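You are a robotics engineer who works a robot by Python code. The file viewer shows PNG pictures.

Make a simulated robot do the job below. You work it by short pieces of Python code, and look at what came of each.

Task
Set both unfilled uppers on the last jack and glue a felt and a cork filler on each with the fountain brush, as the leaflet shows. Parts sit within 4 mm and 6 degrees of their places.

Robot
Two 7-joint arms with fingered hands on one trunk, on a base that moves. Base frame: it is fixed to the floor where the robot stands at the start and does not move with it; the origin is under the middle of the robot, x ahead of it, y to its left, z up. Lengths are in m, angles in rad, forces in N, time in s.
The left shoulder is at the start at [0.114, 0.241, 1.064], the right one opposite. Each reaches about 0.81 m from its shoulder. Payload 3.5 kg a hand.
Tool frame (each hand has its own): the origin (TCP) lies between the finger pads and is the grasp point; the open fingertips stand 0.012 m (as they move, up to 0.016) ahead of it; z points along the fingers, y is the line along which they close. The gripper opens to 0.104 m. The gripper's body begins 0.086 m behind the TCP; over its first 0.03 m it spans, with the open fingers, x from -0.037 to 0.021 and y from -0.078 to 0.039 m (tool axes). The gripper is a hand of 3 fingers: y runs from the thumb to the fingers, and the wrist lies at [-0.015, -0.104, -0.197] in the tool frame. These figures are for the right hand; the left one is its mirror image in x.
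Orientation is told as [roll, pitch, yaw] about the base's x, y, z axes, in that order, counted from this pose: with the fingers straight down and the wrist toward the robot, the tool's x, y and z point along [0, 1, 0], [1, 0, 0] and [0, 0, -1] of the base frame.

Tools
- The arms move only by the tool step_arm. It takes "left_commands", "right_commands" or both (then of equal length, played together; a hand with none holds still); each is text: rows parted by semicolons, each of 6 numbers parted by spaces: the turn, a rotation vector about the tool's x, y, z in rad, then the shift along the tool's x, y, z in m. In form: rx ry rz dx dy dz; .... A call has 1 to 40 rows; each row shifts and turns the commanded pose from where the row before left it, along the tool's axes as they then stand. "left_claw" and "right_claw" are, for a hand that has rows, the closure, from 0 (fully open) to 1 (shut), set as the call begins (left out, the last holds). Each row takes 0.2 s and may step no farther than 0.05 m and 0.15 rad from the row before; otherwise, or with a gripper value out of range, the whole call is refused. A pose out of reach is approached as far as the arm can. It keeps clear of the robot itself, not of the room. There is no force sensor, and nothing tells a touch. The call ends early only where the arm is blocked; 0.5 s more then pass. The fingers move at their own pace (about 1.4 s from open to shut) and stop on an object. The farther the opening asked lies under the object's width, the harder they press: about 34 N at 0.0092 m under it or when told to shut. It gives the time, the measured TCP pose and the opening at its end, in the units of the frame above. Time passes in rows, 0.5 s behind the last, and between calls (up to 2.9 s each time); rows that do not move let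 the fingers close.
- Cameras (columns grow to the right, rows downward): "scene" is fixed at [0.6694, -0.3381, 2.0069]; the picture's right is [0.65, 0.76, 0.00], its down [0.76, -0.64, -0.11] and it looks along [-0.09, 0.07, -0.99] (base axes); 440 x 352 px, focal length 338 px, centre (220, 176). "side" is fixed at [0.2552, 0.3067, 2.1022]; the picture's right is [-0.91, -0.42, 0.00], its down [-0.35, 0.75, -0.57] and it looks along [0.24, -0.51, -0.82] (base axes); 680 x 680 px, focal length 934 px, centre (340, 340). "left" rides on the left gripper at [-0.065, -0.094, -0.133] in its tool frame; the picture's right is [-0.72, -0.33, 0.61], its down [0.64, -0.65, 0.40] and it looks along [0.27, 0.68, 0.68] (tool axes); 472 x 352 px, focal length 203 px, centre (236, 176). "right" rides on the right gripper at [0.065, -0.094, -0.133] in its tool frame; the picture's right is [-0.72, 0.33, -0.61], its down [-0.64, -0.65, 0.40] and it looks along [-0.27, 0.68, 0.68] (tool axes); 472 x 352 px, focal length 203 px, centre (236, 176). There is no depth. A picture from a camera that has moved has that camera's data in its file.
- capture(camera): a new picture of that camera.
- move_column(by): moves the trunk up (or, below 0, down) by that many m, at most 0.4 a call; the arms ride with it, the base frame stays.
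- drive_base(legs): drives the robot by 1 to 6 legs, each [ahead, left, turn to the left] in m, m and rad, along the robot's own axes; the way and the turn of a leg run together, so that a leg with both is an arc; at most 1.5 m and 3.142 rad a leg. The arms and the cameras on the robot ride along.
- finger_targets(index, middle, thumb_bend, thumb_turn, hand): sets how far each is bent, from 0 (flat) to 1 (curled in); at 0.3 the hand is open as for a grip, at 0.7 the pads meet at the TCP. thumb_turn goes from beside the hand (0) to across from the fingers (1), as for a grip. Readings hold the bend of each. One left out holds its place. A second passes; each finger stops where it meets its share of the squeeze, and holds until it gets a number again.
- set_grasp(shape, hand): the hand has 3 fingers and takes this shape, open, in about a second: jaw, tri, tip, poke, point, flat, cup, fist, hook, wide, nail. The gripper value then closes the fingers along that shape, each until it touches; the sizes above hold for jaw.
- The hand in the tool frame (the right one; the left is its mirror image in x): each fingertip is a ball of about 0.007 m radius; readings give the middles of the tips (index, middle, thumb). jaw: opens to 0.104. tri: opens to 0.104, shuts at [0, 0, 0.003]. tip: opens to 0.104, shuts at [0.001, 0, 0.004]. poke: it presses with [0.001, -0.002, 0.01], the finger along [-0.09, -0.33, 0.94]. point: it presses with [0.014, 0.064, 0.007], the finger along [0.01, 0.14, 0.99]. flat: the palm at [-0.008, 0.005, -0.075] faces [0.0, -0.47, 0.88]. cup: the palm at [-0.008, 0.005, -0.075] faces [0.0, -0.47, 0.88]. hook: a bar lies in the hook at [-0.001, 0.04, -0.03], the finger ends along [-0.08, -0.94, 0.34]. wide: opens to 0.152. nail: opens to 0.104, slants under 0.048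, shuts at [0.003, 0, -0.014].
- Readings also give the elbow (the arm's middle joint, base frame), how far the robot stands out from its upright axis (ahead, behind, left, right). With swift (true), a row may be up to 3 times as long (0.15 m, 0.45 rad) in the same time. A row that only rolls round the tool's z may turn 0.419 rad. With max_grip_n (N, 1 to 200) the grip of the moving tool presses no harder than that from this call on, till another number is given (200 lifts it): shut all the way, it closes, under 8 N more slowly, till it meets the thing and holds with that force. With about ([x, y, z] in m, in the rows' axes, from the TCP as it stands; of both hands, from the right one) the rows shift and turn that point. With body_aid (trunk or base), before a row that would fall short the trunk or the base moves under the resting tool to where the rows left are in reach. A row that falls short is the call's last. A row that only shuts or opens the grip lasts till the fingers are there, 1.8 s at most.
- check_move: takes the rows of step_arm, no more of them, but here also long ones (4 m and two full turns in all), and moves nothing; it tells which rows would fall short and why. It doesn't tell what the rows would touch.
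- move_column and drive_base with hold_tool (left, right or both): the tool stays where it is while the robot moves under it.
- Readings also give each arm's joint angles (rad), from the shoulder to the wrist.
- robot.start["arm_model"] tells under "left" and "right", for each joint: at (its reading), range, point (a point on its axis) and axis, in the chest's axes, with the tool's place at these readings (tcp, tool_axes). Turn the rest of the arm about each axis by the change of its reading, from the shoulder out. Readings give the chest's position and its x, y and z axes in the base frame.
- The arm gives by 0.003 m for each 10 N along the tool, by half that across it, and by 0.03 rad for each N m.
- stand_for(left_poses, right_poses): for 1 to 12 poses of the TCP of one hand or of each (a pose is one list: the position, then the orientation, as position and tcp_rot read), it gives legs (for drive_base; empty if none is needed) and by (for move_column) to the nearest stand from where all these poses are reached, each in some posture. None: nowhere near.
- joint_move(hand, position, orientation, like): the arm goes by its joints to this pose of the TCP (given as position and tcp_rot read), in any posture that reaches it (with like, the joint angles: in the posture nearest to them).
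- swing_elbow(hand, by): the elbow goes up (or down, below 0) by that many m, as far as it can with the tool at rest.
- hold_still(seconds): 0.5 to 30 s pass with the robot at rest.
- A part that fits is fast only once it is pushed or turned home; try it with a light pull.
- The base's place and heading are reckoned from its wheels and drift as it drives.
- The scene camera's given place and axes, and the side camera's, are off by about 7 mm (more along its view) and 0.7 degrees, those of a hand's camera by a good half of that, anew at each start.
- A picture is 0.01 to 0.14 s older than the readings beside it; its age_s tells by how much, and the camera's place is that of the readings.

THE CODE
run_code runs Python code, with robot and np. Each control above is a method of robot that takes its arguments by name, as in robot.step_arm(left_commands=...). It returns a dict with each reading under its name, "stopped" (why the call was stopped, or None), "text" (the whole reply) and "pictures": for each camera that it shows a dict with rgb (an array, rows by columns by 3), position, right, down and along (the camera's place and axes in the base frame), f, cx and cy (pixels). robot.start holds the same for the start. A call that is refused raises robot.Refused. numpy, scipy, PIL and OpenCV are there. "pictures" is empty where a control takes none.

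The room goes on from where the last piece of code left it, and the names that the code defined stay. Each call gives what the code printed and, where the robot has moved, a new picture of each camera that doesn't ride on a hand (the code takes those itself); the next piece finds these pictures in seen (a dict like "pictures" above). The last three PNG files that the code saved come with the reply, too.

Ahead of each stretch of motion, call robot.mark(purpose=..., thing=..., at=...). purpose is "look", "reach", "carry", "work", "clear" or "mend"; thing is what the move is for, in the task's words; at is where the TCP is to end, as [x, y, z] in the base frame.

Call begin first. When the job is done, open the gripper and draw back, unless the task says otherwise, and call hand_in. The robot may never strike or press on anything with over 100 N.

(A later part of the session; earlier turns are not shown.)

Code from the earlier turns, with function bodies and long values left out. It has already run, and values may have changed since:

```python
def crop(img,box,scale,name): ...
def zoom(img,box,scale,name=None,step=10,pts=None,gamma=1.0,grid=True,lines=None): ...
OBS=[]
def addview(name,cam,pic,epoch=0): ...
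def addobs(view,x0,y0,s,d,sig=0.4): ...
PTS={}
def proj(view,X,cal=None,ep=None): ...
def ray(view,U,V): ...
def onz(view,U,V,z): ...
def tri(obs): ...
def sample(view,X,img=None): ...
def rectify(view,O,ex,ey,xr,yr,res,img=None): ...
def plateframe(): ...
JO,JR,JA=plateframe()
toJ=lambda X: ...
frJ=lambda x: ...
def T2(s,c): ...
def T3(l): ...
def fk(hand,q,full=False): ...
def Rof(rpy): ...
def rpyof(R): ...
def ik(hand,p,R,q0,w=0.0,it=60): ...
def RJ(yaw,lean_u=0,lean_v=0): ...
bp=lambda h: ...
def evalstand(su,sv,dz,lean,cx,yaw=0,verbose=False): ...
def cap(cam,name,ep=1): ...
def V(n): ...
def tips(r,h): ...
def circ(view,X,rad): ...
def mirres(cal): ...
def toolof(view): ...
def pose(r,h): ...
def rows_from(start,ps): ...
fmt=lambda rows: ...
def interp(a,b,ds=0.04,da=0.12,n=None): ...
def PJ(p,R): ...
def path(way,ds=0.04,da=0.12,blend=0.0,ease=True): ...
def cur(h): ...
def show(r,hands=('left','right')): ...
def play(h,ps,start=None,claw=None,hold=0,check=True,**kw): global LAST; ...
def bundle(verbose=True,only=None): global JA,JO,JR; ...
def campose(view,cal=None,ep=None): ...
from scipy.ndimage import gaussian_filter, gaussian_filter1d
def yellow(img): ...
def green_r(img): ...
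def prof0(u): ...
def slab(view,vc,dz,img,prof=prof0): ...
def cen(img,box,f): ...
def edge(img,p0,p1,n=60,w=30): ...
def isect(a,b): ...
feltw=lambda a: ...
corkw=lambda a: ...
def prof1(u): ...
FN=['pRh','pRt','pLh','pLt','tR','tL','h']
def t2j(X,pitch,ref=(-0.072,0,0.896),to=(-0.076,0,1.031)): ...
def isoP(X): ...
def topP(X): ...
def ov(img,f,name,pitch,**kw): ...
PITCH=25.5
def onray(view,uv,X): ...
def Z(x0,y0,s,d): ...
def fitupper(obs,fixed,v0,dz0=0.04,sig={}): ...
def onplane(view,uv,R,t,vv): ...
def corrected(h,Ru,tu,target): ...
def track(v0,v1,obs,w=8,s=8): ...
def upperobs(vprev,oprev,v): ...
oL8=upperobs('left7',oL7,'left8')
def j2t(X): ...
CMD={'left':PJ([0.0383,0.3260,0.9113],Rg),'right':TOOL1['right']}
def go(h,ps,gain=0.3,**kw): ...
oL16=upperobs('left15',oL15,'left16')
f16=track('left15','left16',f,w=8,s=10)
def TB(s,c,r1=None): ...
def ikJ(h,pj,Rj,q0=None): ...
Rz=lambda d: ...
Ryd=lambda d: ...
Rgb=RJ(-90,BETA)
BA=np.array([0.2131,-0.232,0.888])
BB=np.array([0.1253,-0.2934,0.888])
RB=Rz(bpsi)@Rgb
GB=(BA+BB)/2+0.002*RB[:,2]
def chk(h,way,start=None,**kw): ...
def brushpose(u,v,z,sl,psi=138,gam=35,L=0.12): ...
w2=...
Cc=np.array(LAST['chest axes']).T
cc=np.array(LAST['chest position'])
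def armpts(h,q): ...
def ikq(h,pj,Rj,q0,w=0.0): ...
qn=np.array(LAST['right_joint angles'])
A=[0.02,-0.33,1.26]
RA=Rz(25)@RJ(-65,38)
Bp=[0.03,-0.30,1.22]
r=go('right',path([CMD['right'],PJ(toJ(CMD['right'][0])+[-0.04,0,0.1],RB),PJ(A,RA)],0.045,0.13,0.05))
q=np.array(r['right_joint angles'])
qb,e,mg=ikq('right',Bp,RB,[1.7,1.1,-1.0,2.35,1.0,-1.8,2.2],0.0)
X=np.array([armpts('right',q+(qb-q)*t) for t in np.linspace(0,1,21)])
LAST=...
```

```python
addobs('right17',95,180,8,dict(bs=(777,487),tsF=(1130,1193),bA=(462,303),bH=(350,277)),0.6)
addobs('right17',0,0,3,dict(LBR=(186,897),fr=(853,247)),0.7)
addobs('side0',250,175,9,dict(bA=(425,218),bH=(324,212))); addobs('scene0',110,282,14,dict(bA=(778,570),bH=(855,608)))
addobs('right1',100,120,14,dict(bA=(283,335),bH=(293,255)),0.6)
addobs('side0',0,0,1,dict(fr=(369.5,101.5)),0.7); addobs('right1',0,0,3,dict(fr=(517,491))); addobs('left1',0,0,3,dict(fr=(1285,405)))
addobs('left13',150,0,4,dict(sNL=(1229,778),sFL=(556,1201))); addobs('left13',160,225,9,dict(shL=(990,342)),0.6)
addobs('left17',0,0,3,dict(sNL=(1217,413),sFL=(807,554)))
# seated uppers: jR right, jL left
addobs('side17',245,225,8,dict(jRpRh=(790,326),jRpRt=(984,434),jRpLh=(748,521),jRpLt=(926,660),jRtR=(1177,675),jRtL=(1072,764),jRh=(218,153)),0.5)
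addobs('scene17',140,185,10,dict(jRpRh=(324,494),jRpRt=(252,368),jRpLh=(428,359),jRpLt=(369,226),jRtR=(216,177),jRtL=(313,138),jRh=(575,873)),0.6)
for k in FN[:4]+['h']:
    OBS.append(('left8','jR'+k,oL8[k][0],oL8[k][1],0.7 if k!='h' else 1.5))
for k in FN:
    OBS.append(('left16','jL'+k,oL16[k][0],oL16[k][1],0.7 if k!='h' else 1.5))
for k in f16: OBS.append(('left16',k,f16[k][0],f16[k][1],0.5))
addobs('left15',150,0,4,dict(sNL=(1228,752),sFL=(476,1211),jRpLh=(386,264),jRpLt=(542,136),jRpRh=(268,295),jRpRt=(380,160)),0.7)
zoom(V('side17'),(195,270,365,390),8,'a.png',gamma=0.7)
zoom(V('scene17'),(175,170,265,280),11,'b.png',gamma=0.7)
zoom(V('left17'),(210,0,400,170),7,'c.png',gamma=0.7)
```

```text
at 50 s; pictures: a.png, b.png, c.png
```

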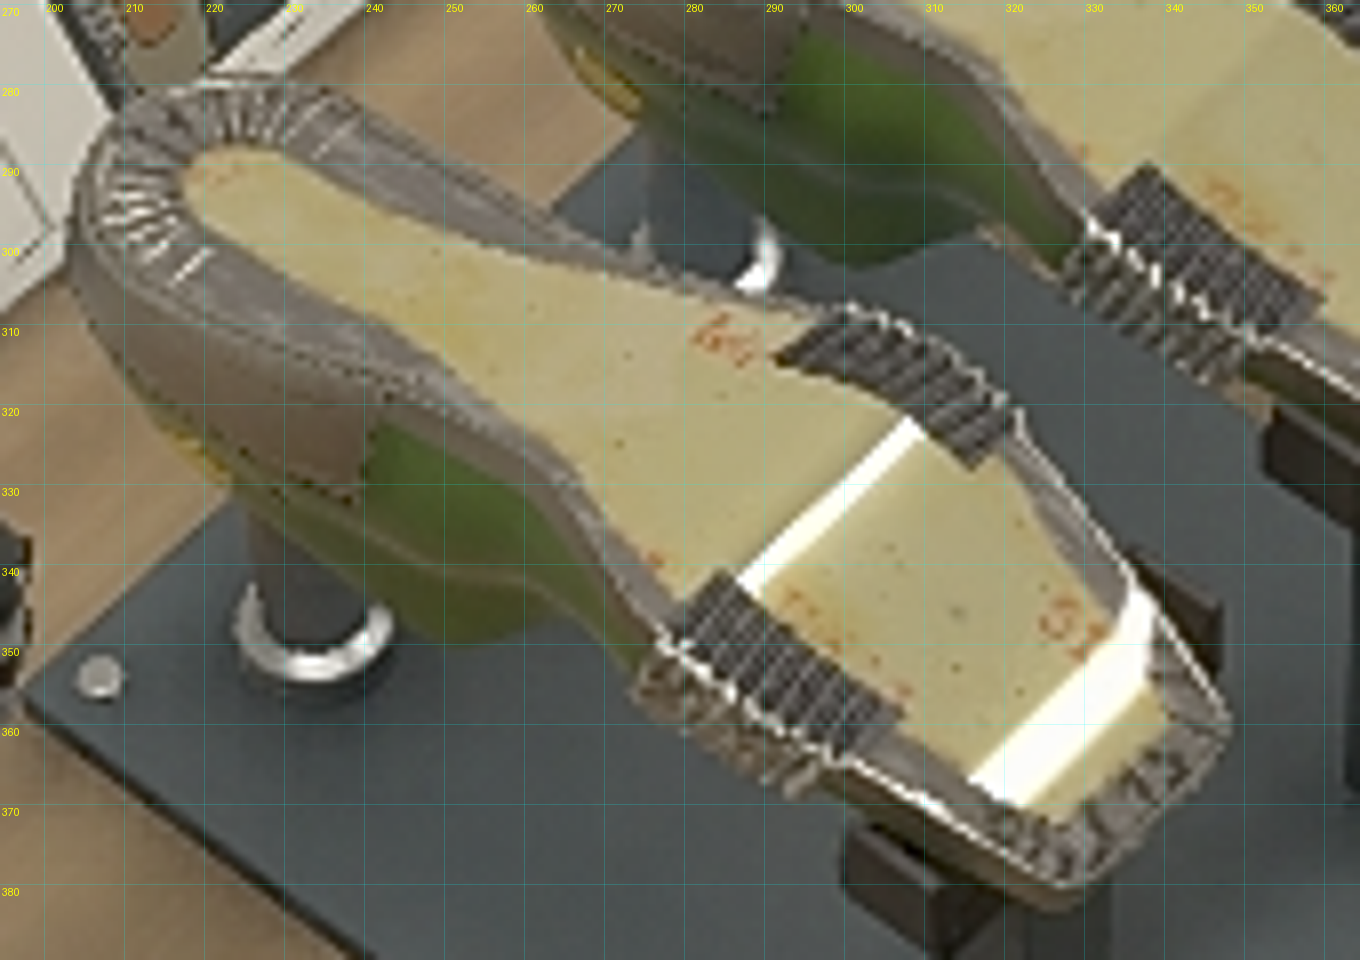

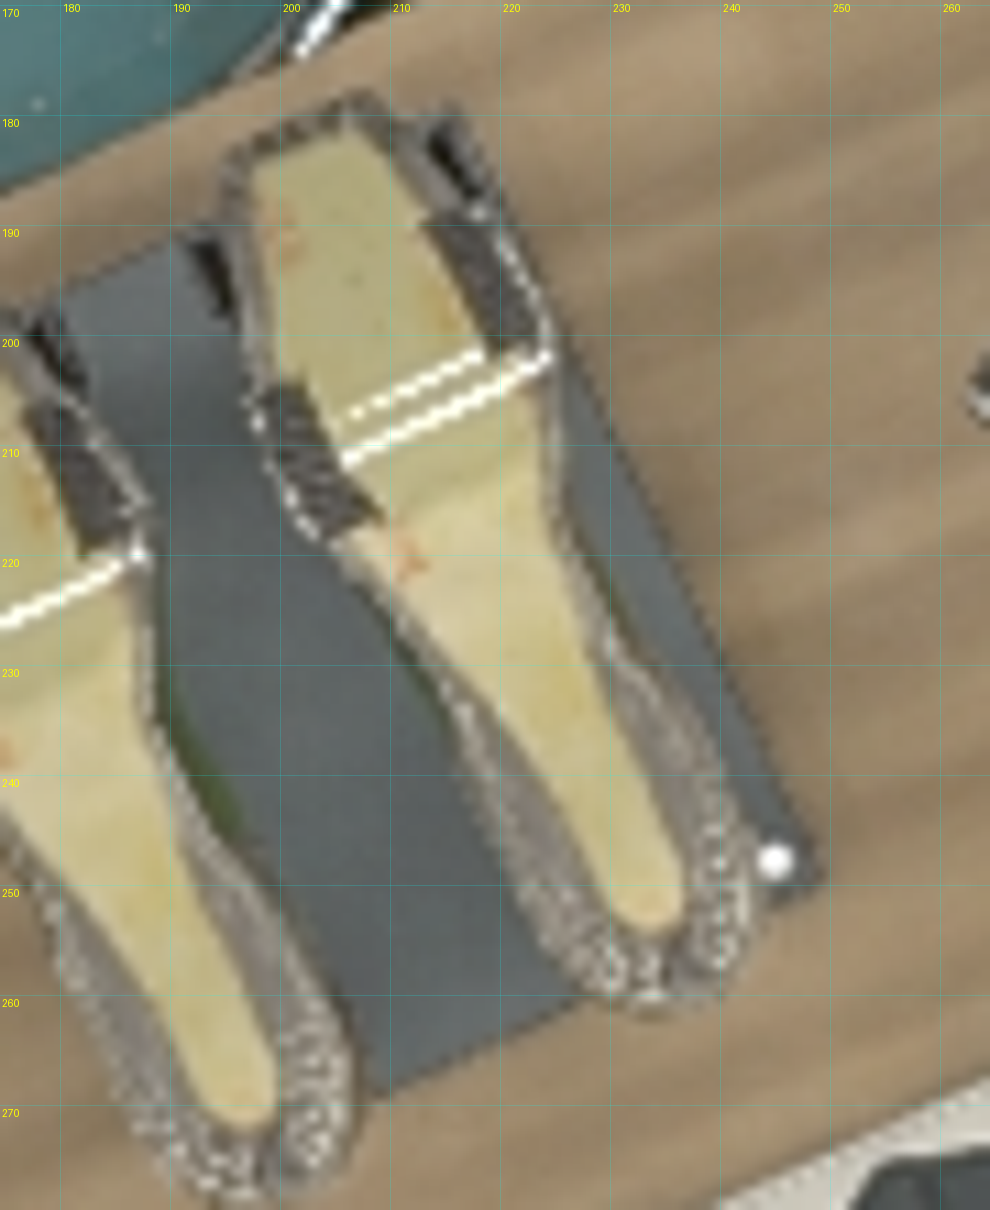

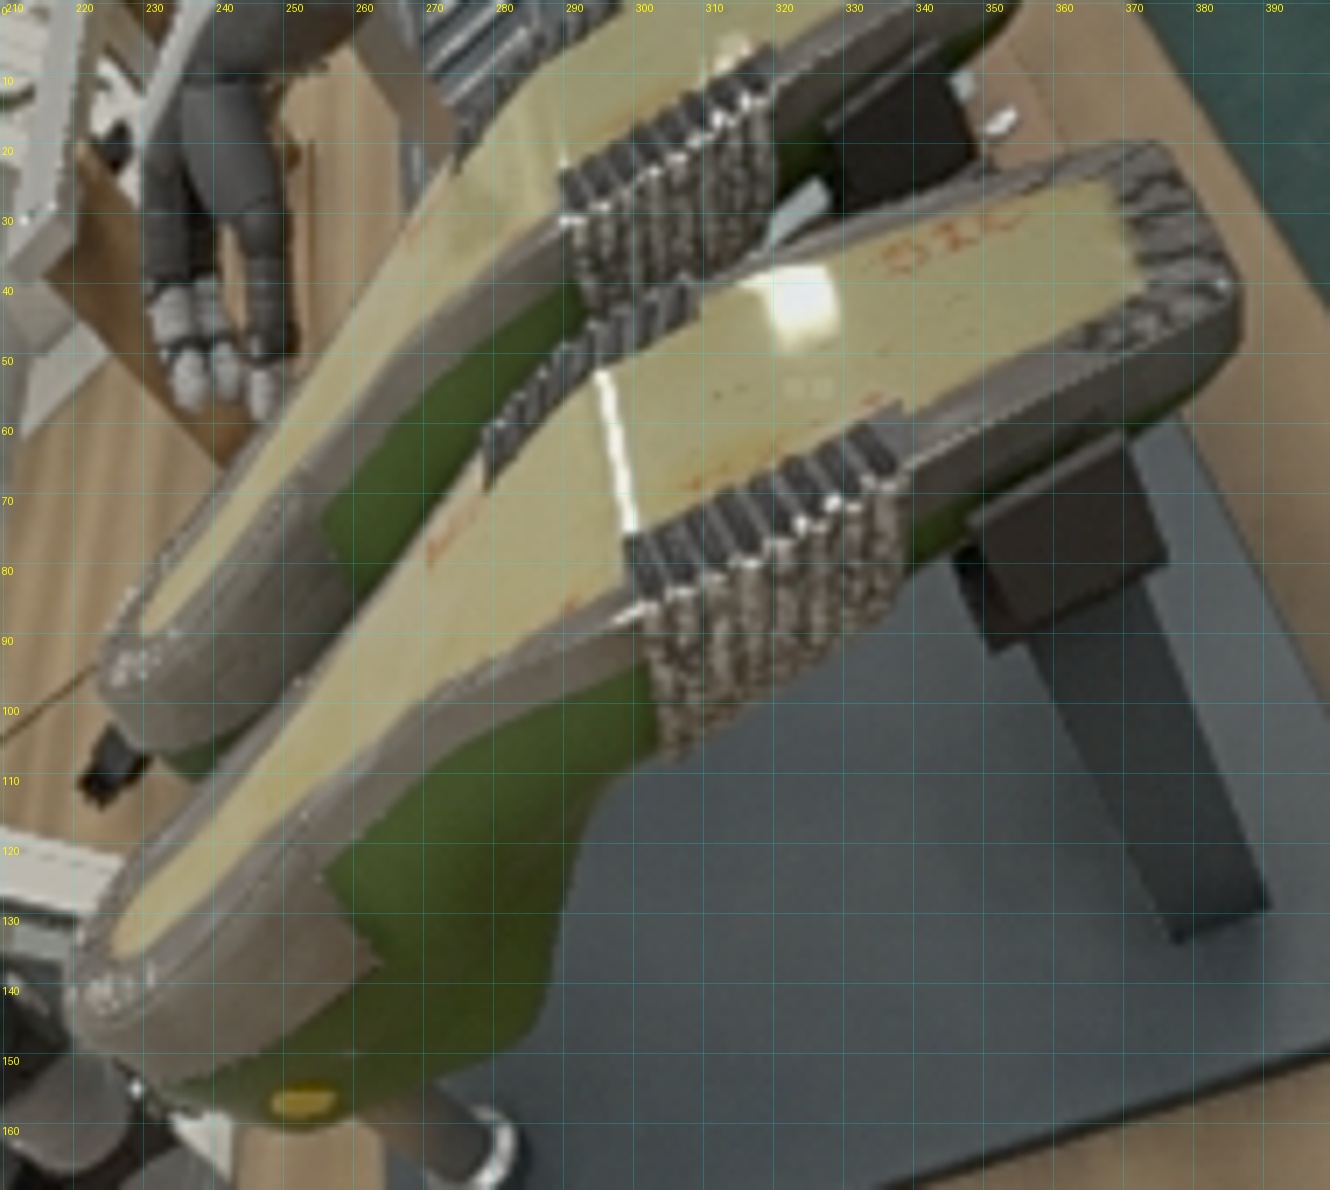

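```python
addobs('side17',195,270,8,dict(jLpRh=(769,361),jLpRt=(971,471),jLpLh=(723,568),jLpLt=(907,713),jLtR=(1168,724),jLtL=(1060,822),jLh=(193,163)),0.5)
addobs('scene17',175,170,11,dict(jLpRh=(384,521),jLpRt=(304,380),jLpLh=(490,358),jLpLt=(420,222),jLtR=(250,177),jLtL=(355,130),jLh=(655,932)),0.6)
addobs('left17',210,0,7,dict(jLpRh=(487,492),jLpRt=(702,316),jLpLh=(623,537),jLpLt=(902,400),jLtR=(1105,180),jLtL=(1145,291),jLh=(113,952),jRpRh=(457,175),jRpLh=(558,177),jRpLt=(772,42),jRh=(139,632)),0.6)
bundle(only=['j','b','sh','pin','ts','sN','f'])
```

```text
J [ 0.6628 -0.42    0.    ] -14.66 cost 100.6
scene [  0.3  -1.7  16.3   0.5 -11.4  -3.8] sd [3.2 3.2 2.2 2.9 2.8 2.3]
side [-0.5 -1.3  2.4 -0.7 -0.2 -1.2] sd [3.  2.8 2.5 1.9 2.1 2.1]
left [-4.   5.5  7.8 -1.5 -4.5  8.6] sd [0.6 0.6 1.4 1.6 1.7 1.6]
right [-1.9  1.  -5.2  2.1 -2.3  4.7] sd [0.6 0.7 1.5 2.2 2.  1.8]
E [ 2.2 -7.6  0.1  0.  -0.   1.9] sd [1.4 1.8 0.5 0.5 0.5 2. ]
{'left0': [0.1, 0.2, 0.1, 0.6, 0.2, 0.1], 'left1': [0.2, 0.3, 0.3, 0.8, -0.6, 0.0], 'left13': [0.0, 0.5, -0.8, 0.6, -0.1, -0.5], 'left15': [0.5, -0.3, 0.4, -0.2, -0.6, 0.1], 'left16': [0.2, -1.3, 0.2, -0.3, 0.0, -0.3], 'left17': [-0.7, -0.2, 0.2, -0.1, 1.0, -0.1], 'left2': [0.2, 0.8, -0.8, 0.7, 0.2, 0.9], 'left3': [-1.0, -0.7, 0.4, -0.8, 0.2, -0.1], 'left8': [1.0, 0.5, -1.1, 0.1, -0.3, -0.1], 'right0': [-0.0, -0.2, 0.6, -0.4, -0.5, -0.3], 'right1': [-0.1, 0.6, 0.3, 0.9, -0.0, 0.8], 'right17': [-0.5, -0.4, 0.0, 0.2, -0.1, -0.6]}
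bA [ 0.2131 -0.232   0.8886] sd [1.3 1.3 1.8] right17:0.1 side0:0.2 scene0:0.5 right1:0.6
bH [ 0.2286 -0.2201  0.8886] sd [1.3 1.2 1.8] right17:0.7 side0:0.2 scene0:0.2 right1:0.8
bs [ 0.1768 -0.2595  0.8576] sd [1.3 1.5 2.4] left1:0.4 side0:0.3 scene0:0.5 right17:0.5
fA1 [-0.1021 -0.2226  0.86  ] sd [1.  1.3 1.8] side0:0.4 scene0:0.3 right0:0.3 right1:0.7
fA2 [-0.1    -0.19    0.8584] sd [0.9 1.3 1.7] side0:0.2 scene0:0.1 right0:0.2 right1:0.2
fA3 [-0.0109 -0.1963  0.8757] sd [0.9 1.2 1.7] side0:0.0 scene0:0.2 right0:0.2 left1:0.4 right1:0.1
fA4 [-0.0147 -0.2307  0.8774] sd [0.9 1.3 1.8] side0:0.2 scene0:0.4 right0:0.4 left1:0.4 right1:0.1
fB1 [-0.1201 -0.2975  0.868 ] sd [1.  1.4 1.9] side0:0.1 scene0:0.2 right1:0.1
fB2 [-0.1205 -0.2634  0.8672] sd [1.  1.3 1.8] side0:0.0 scene0:0.1 right1:0.0
fB3 [-0.0295 -0.2623  0.8676] sd [1.  1.4 1.9] side0:0.2 scene0:0.3 right1:0.0
fB4 [-0.0299 -0.2968  0.8693] sd [1.  1.5 2.1] side0:0.1 scene0:0.3 right1:0.6
fr [ 0.1894 -0.3966  1.016 ] sd [1.3 1.5 1.6] right17:0.5 side0:2.0 right1:0.1 left1:0.3
jLh [0.1055 0.0584 1.0046] sd [1.2 1.7 1.9] left16:3.7 side17:0.3 scene17:1.1 left17:0.5
jLpLh [-0.0478  0.0799  1.0393] sd [0.8 1.3 1.3] left16:0.1 side17:0.2 scene17:0.1 left17:0.2
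jLpLt [-0.088   0.078   1.0311] sd [0.8 1.2 1.2] left16:0.1 side17:0.0 scene17:0.3 left17:0.1
jLpRh [-0.0229  0.0394  1.0354] sd [0.7 1.5 1.4] left16:0.2 side17:0.3 scene17:0.5 left17:0.2
jLpRt [-0.0654  0.0346  1.0354] sd [0.8 1.3 1.2] left16:0.2 side17:0.1 scene17:0.7 left17:0.4
jLtL [-0.1182  0.074   1.0217] sd [0.8 1.2 1.1] left16:0.2 side17:0.4 scene17:0.2 left17:0.5
jLtR [-0.1196  0.0452  1.0209] sd [0.8 1.2 1.2] left16:0.3 side17:0.4 scene17:0.7 left17:0.3
jRh [ 0.1042 -0.0577  1.0063] sd [1.1 1.7 1.7] side17:0.1 scene17:1.1 left8:1.6 left17:0.3
jRpLh [-0.0465 -0.0359  1.038 ] sd [0.7 1.4 1.2] side17:0.0 scene17:0.5 left8:0.2 left15:0.4 left17:0.2
jRpLt [-0.0873 -0.0367  1.0311] sd [0.8 1.3 1.2] side17:0.1 scene17:0.5 left8:0.4 left15:0.3 left17:0.3
jRpRh [-0.0229 -0.0767  1.0356] sd [0.7 1.5 1.3] side17:0.4 scene17:0.4 left8:0.1 left15:0.1 left17:0.4
jRpRt [-0.0652 -0.0803  1.0352] sd [0.8 1.4 1.3] side17:0.0 scene17:0.3 left8:0.3 left15:0.3
jRtL [-0.1177 -0.0407  1.0219] sd [1.1 2.  3. ] side17:0.0 scene17:0.1
jRtR [-0.1189 -0.0699  1.0192] sd [1.1 2.1 3. ] side17:0.1 scene17:0.3
pinL [0.0894 0.0589 0.9564] sd [0.9 1.2 1.4] side0:0.1 scene0:0.4 left0:0.2
pinR [ 0.0899 -0.0573  0.9563] sd [0.9 1.2 1.4] side0:0.1 scene0:0.5 left0:0.0 right1:0.5
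sNL [-0.1169  0.0929  0.863 ] sd [0.7 1.1 1.1] right0:0.3 left0:0.3 left1:0.3 side0:0.1 left2:0.1 left3:0.5 left13:0.3 left17:0.2 left16:0.3 left15:0.4
sNR [-0.1166 -0.0931  0.8631] sd [0.8 1.2 1.1] side0:0.3 right0:0.2 left1:0.5 left2:0.2
shL [0.0895 0.0595 0.9259] sd [0.9 1.2 1.4] side0:0.2 right0:0.1 left0:0.2 left13:0.5
shR [ 0.0901 -0.0569  0.9258] sd [0.9 1.2 1.4] side0:0.3 right0:0.2 left0:0.6 right1:0.2
tsF [ 0.0731 -0.2518  0.8594] sd [0.9 1.1 1.4] side0:0.5 scene0:0.1 right0:0.2 left1:0.2 right1:0.6 left2:0.6 right17:0.2
tsN [-0.1225 -0.2524  0.8594] sd [0.9 1.3 1.4] side0:0.3 scene0:0.0 right1:0.3 left2:0.2
at 50 s; pictures: none, as the robot has not moved
```

```python
GB=np.array([0.1692,-0.2627,0.888])+0.002*RB[:,2]
robot.mark(purpose='reach',thing='the fountain brush',at=list(frJ(GB)))
CMD['right']=(CMD['right'][0]+0.5*(cur('right')[0]-CMD['right'][0]),CMD['right'][1])
way=[CMD['right'],PJ([0.095,-0.285,1.02],RB),PJ(GB-0.06*RB[:,2],RB),PJ(GB-0.03*RB[:,2],RB)]
ps=path(way,0.04,0.12,0.04); ps+=interp(ps[-1],PJ(GB,RB),n=3)
r=go('right',ps); print(r['right_fingertips'])
cap('right','right18'); cap('side','side18')
zoom(V('right18'),(40,120,330,300),4.5,'a.png',gamma=0.7,pts=[proj('right18',frJ(x))-0.5 for x in(BA,BB,[0.2681,-0.1956,0.888],[0.2288,-0.2202,0.888])]+[proj('right18',PTS[k])-0.5 for k in('bs','tsF')])
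zoom(V('side18'),(250,140,420,240),8,'b.png',gamma=0.7)
```

```text
stopped None t 52.6
right J [ 0.1688 -0.262   0.8872] rpyJ [ 39.9   0.2 -55.2] open 0.0462 q [1.11, 0.716, -1.393, 1.614, 0.204, -1.136, 2.414] elbow [-0.19  -0.452  1.091]
[0.2041, -0.3379, -0.251] [0.2445, -0.3483, 1.2237]
err J mm [-1.5 -0.   0.7] deg [ 0.1   0.15 -0.15]
[[0.0063, 0.0303, 0.0039], [-0.0109, 0.0303, 0.0043], [-0.0006, -0.0315, 0.0033]]
at 53 s; pictures: scene, side, a.png, b.png
```

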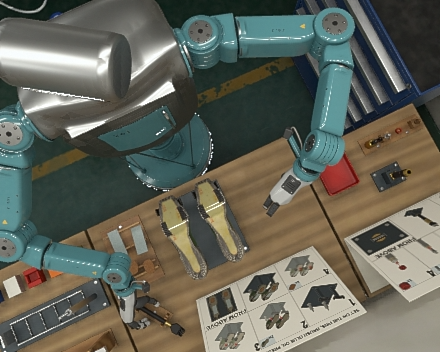

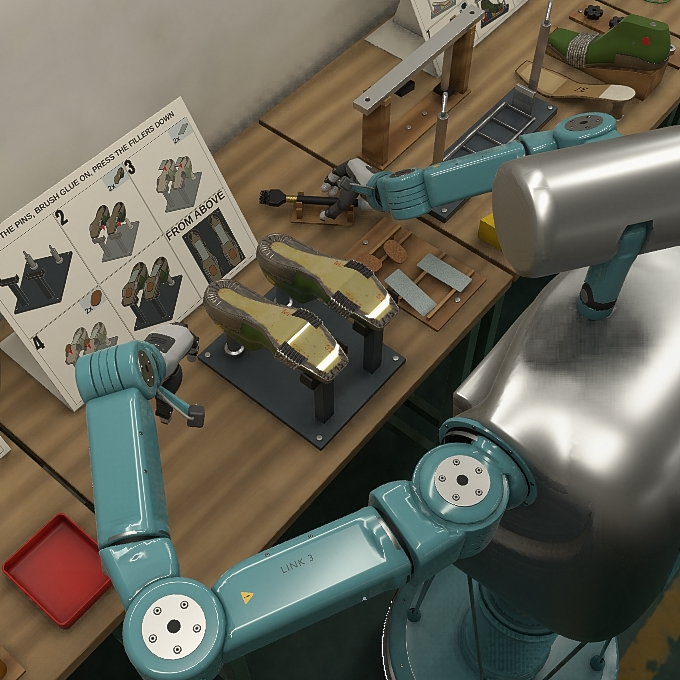

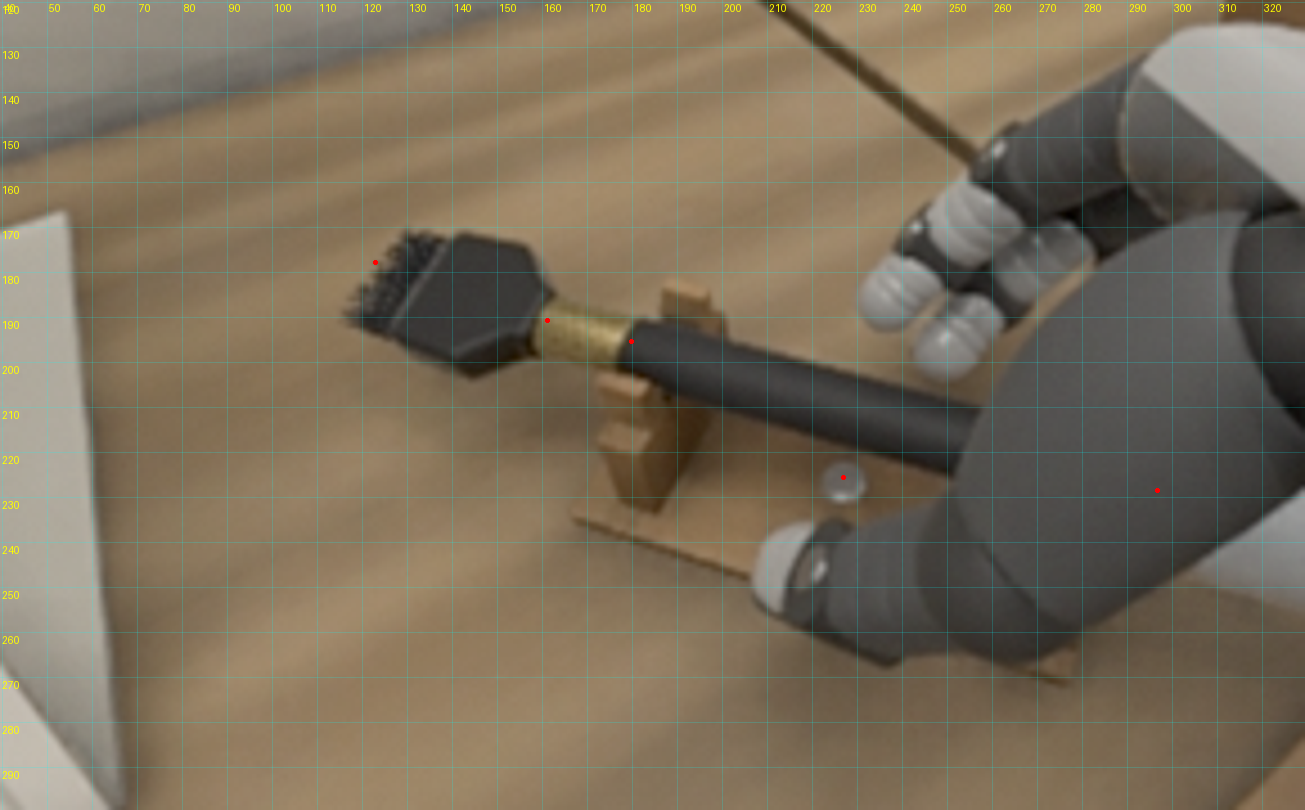

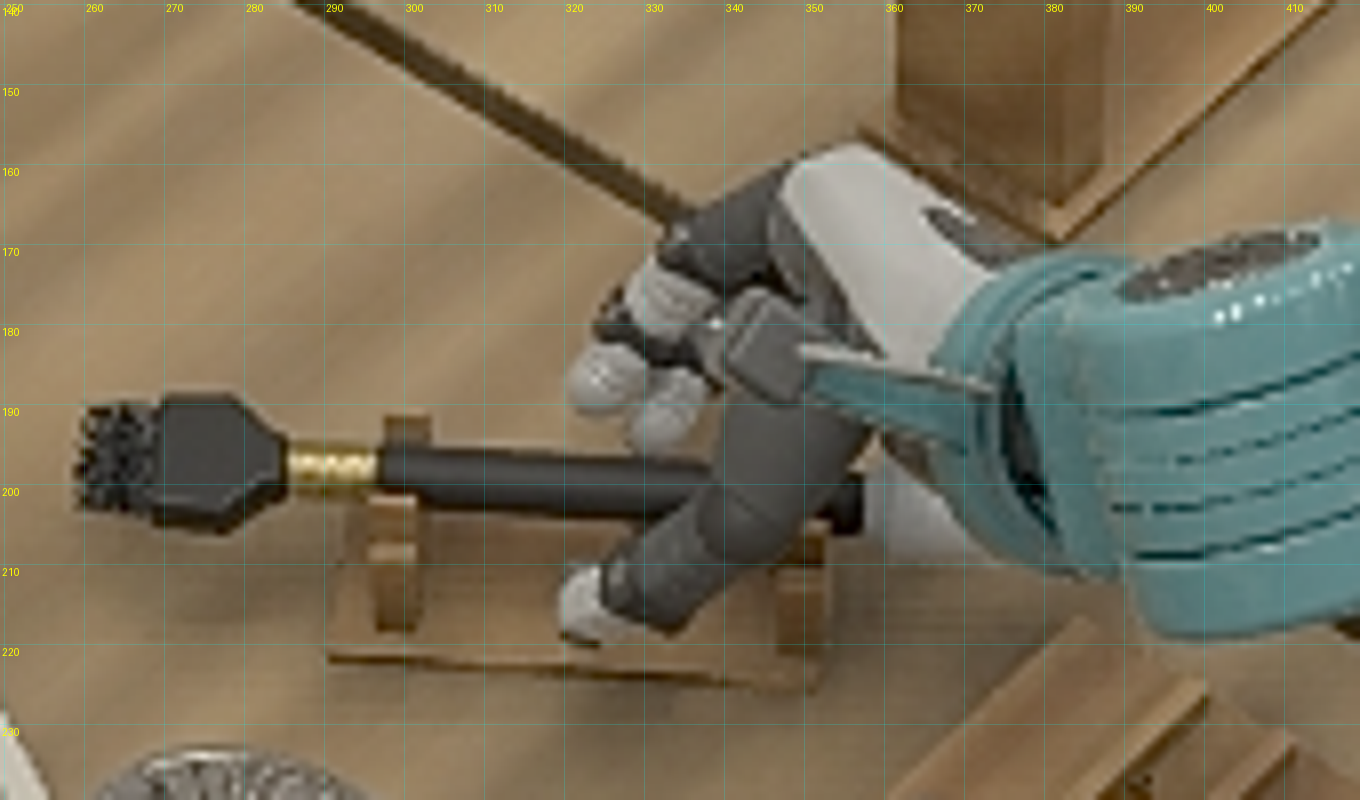

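```python
r=go('right',[],claw=1.0,hold=1,check=False); print(r['right_fingertips'],r['right_bend'])
cap('right','right19'); cap('side','side19'); cap('scene','scene19')
zoom(V('right19'),(90,140,290,270),6.5,'a.png',gamma=0.6)
zoom(V('right18'),(90,140,290,270),6.5,'b.png',gamma=0.6)
zoom(V('side19'),(250,160,380,230),10,'c.png',gamma=0.6)
```

```text
stopped None t 55.1
right J [ 0.1691 -0.2623  0.8874] rpyJ [ 40.    0.  -55.2] open 0.005 q [1.108, 0.714, -1.391, 1.614, 0.202, -1.136, 2.416] elbow [-0.19  -0.452  1.091]
[0.2041, -0.3379, -0.251] [0.2446, -0.3484, 1.2237]
[[0.006, 0.013, 0.0034], [-0.0107, 0.0042, 0.0025], [0.0007, -0.0086, 0.0021]] [0.65, 0.71, 0.67, 1.0]
at 55 s; pictures: scene, side, a.png, b.png, c.png
```

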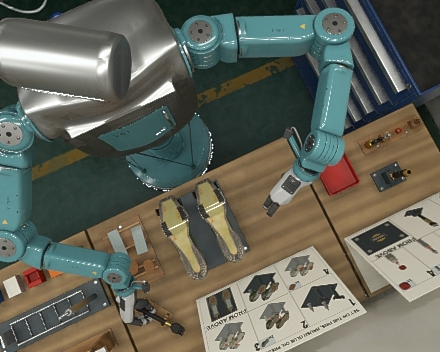

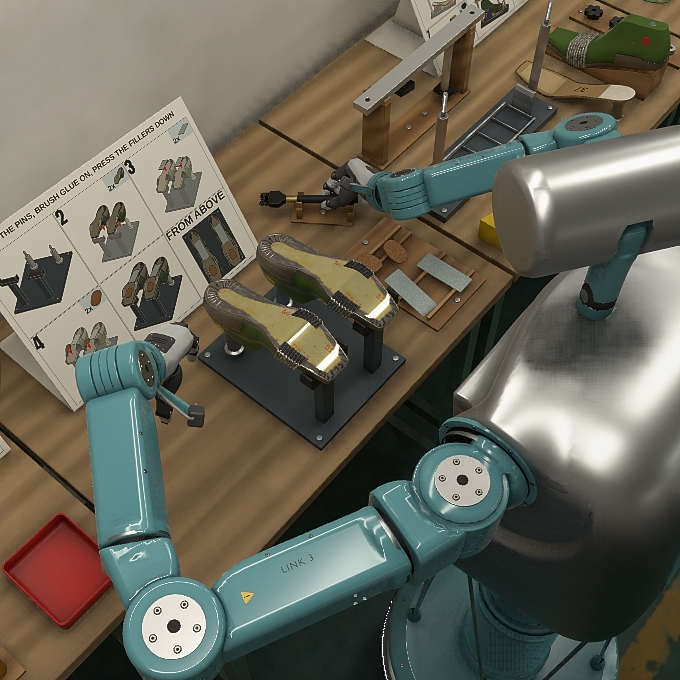

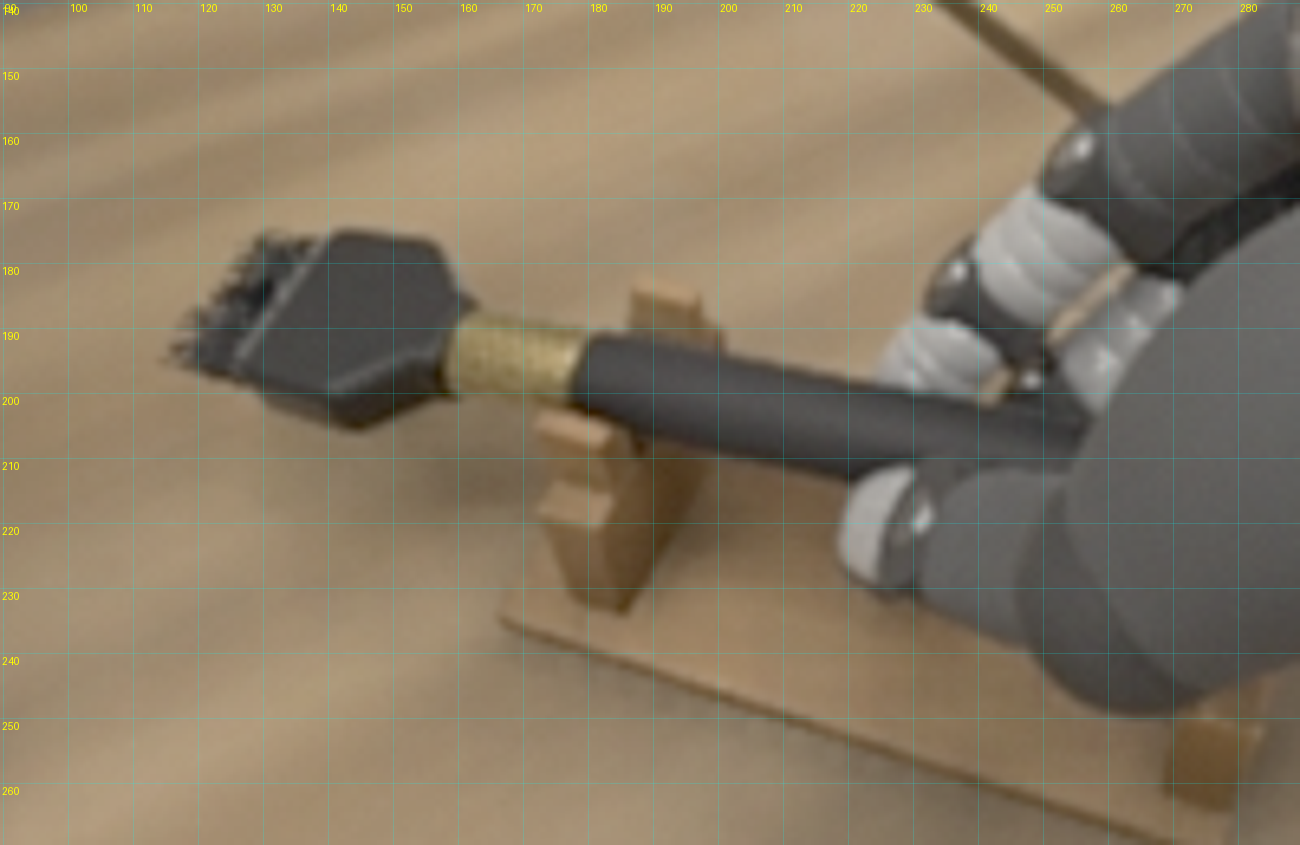

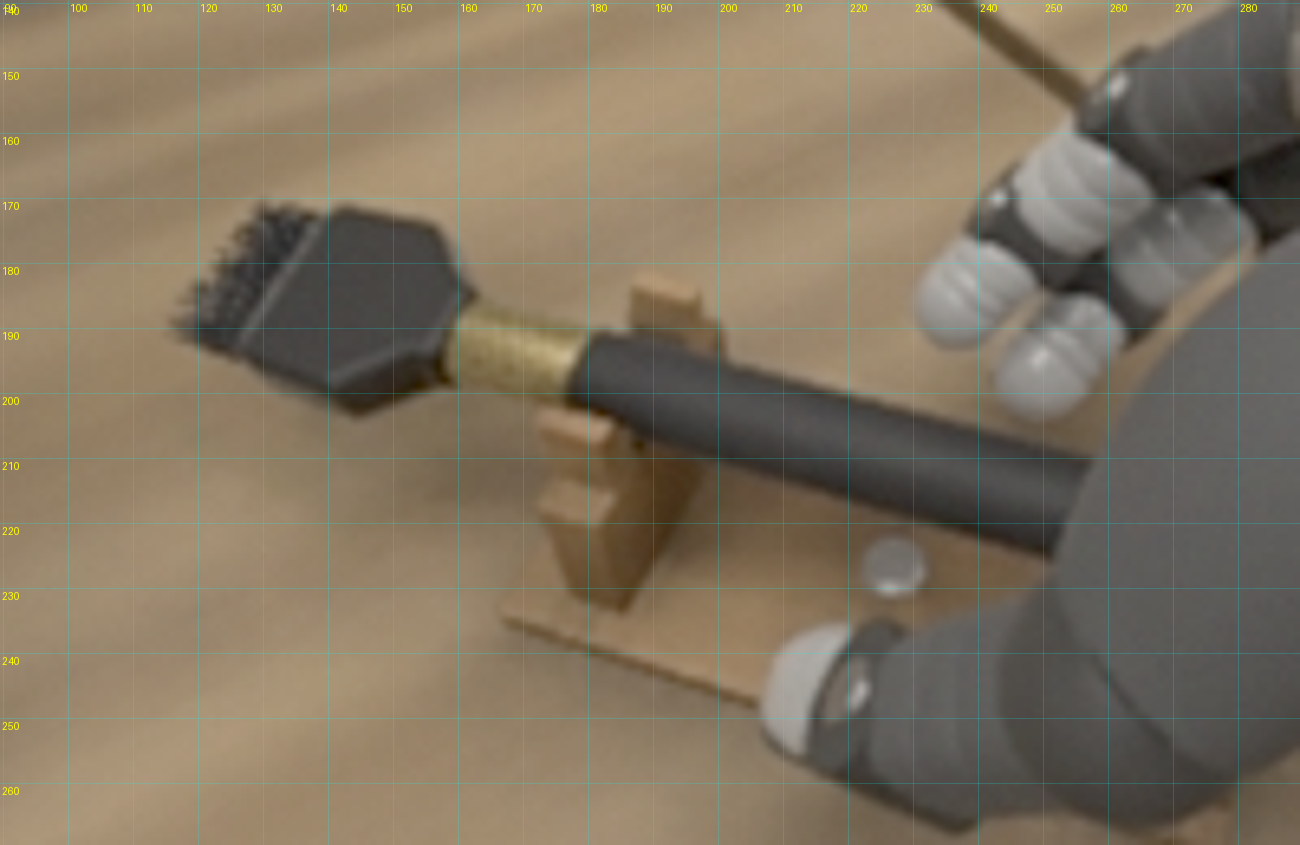

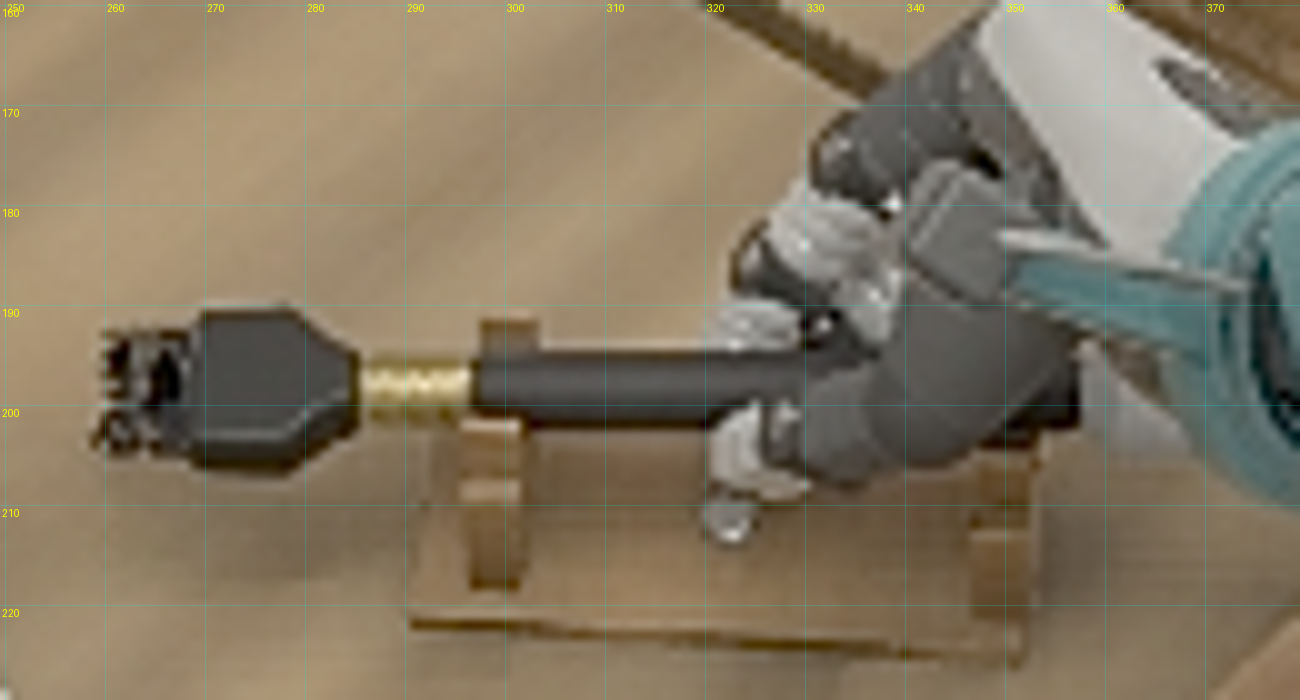

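```python
GRASP_B=CMD['right']
_u=np.arange(-0.112,0.122,0.002); _pj=t2j(np.stack([_u,0*_u,prof1(_u)],1),PITCH)+[0,0,0.0033]
def sole(u): return np.interp(u,_pj[:,0],gaussian_filter1d(_pj[:,2],2,mode='nearest'))
print([(u,round(float(sole(u)),4)) for u in(-0.11,-0.1,-0.088,-0.076,-0.064,-0.05,-0.035,-0.016,0,0.028,0.05,0.073,0.1)])
PSI,GAM=138,35
hov=brushpose(0.064,0.059,sole(0.064)+0.04,12.5,PSI,GAM)
robot.mark(purpose='carry',thing='the fountain brush to the left upper',at=list(hov[0]))
pj=toJ(CMD['right'][0]); Rj=JR.T@CMD['right'][1]
way=[CMD['right'],PJ(pj+[0,0,0.06],Rj),PJ([0.15,-0.22,1.09],Rz(75)@Ryd(15)@Rgb),PJ([0.14,-0.12,1.14],Rz(115)@Ryd(28)@Rgb),hov]
ps=path(way,0.035,0.12,0.04)
tipT=Rgb.T@[0.12,0,-0.008]
print(np.round([toJ(p+R@tipT) for p,R in ps][::2],3))
r=go('right',ps,hold=1); print(r['right_fingertips'])
cap('right','right20'); cap('side','side20'); cap('scene','scene20'); cap('left','left20')
zoom(V('right20'),(0,0,472,352),3,'a.png',step=20,gamma=0.7)
zoom(V('left20'),(190,0,400,170),6,'b.png',gamma=0.7)
zoom(V('side20'),(195,200,365,340),8,'c.png',gamma=0.7)
```

```text
[(-0.11, 1.0243), (-0.1, 1.0276), (-0.088, 1.0312), (-0.076, 1.0337), (-0.064, 1.036), (-0.05, 1.0384), (-0.035, 1.0376), (-0.016, 1.0346), (0, 1.032), (0.028, 1.0257), (0.05, 1.0201), (0.073, 1.015), (0.1, 1.0091)]
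[[ 0.268 -0.193  0.896]
 [ 0.257 -0.177  0.956]
 [ 0.231 -0.148  0.991]
 [ 0.201 -0.123  1.027]
 [ 0.171 -0.099  1.053]
 [ 0.143 -0.068  1.062]
 [ 0.116 -0.043  1.07 ]
 [ 0.093 -0.017  1.073]
 [ 0.076  0.026  1.059]
 [ 0.067  0.055  1.05 ]]
stopped None t 59.6
right J [0.1426 0.0025 1.1238] rpyJ [ 5.1  8.1 48.5] open 0.0027 q [1.822, -0.054, -1.351, 0.654, 1.623, -1.316, -0.098] elbow [-0.106 -0.232  1.266]
[0.2041, -0.3379, -0.251] [0.2441, -0.3493, 1.2234]
err J mm [-1.9  0.9 -1.1] deg [ 0.17 -0.1  -0.16]
[[0.0057, 0.0126, 0.0047], [-0.0101, 0.0014, 0.0026], [-0.0004, -0.0067, 0.001]]
at 60 s; pictures: scene, side, a.png, b.png, c.png
```

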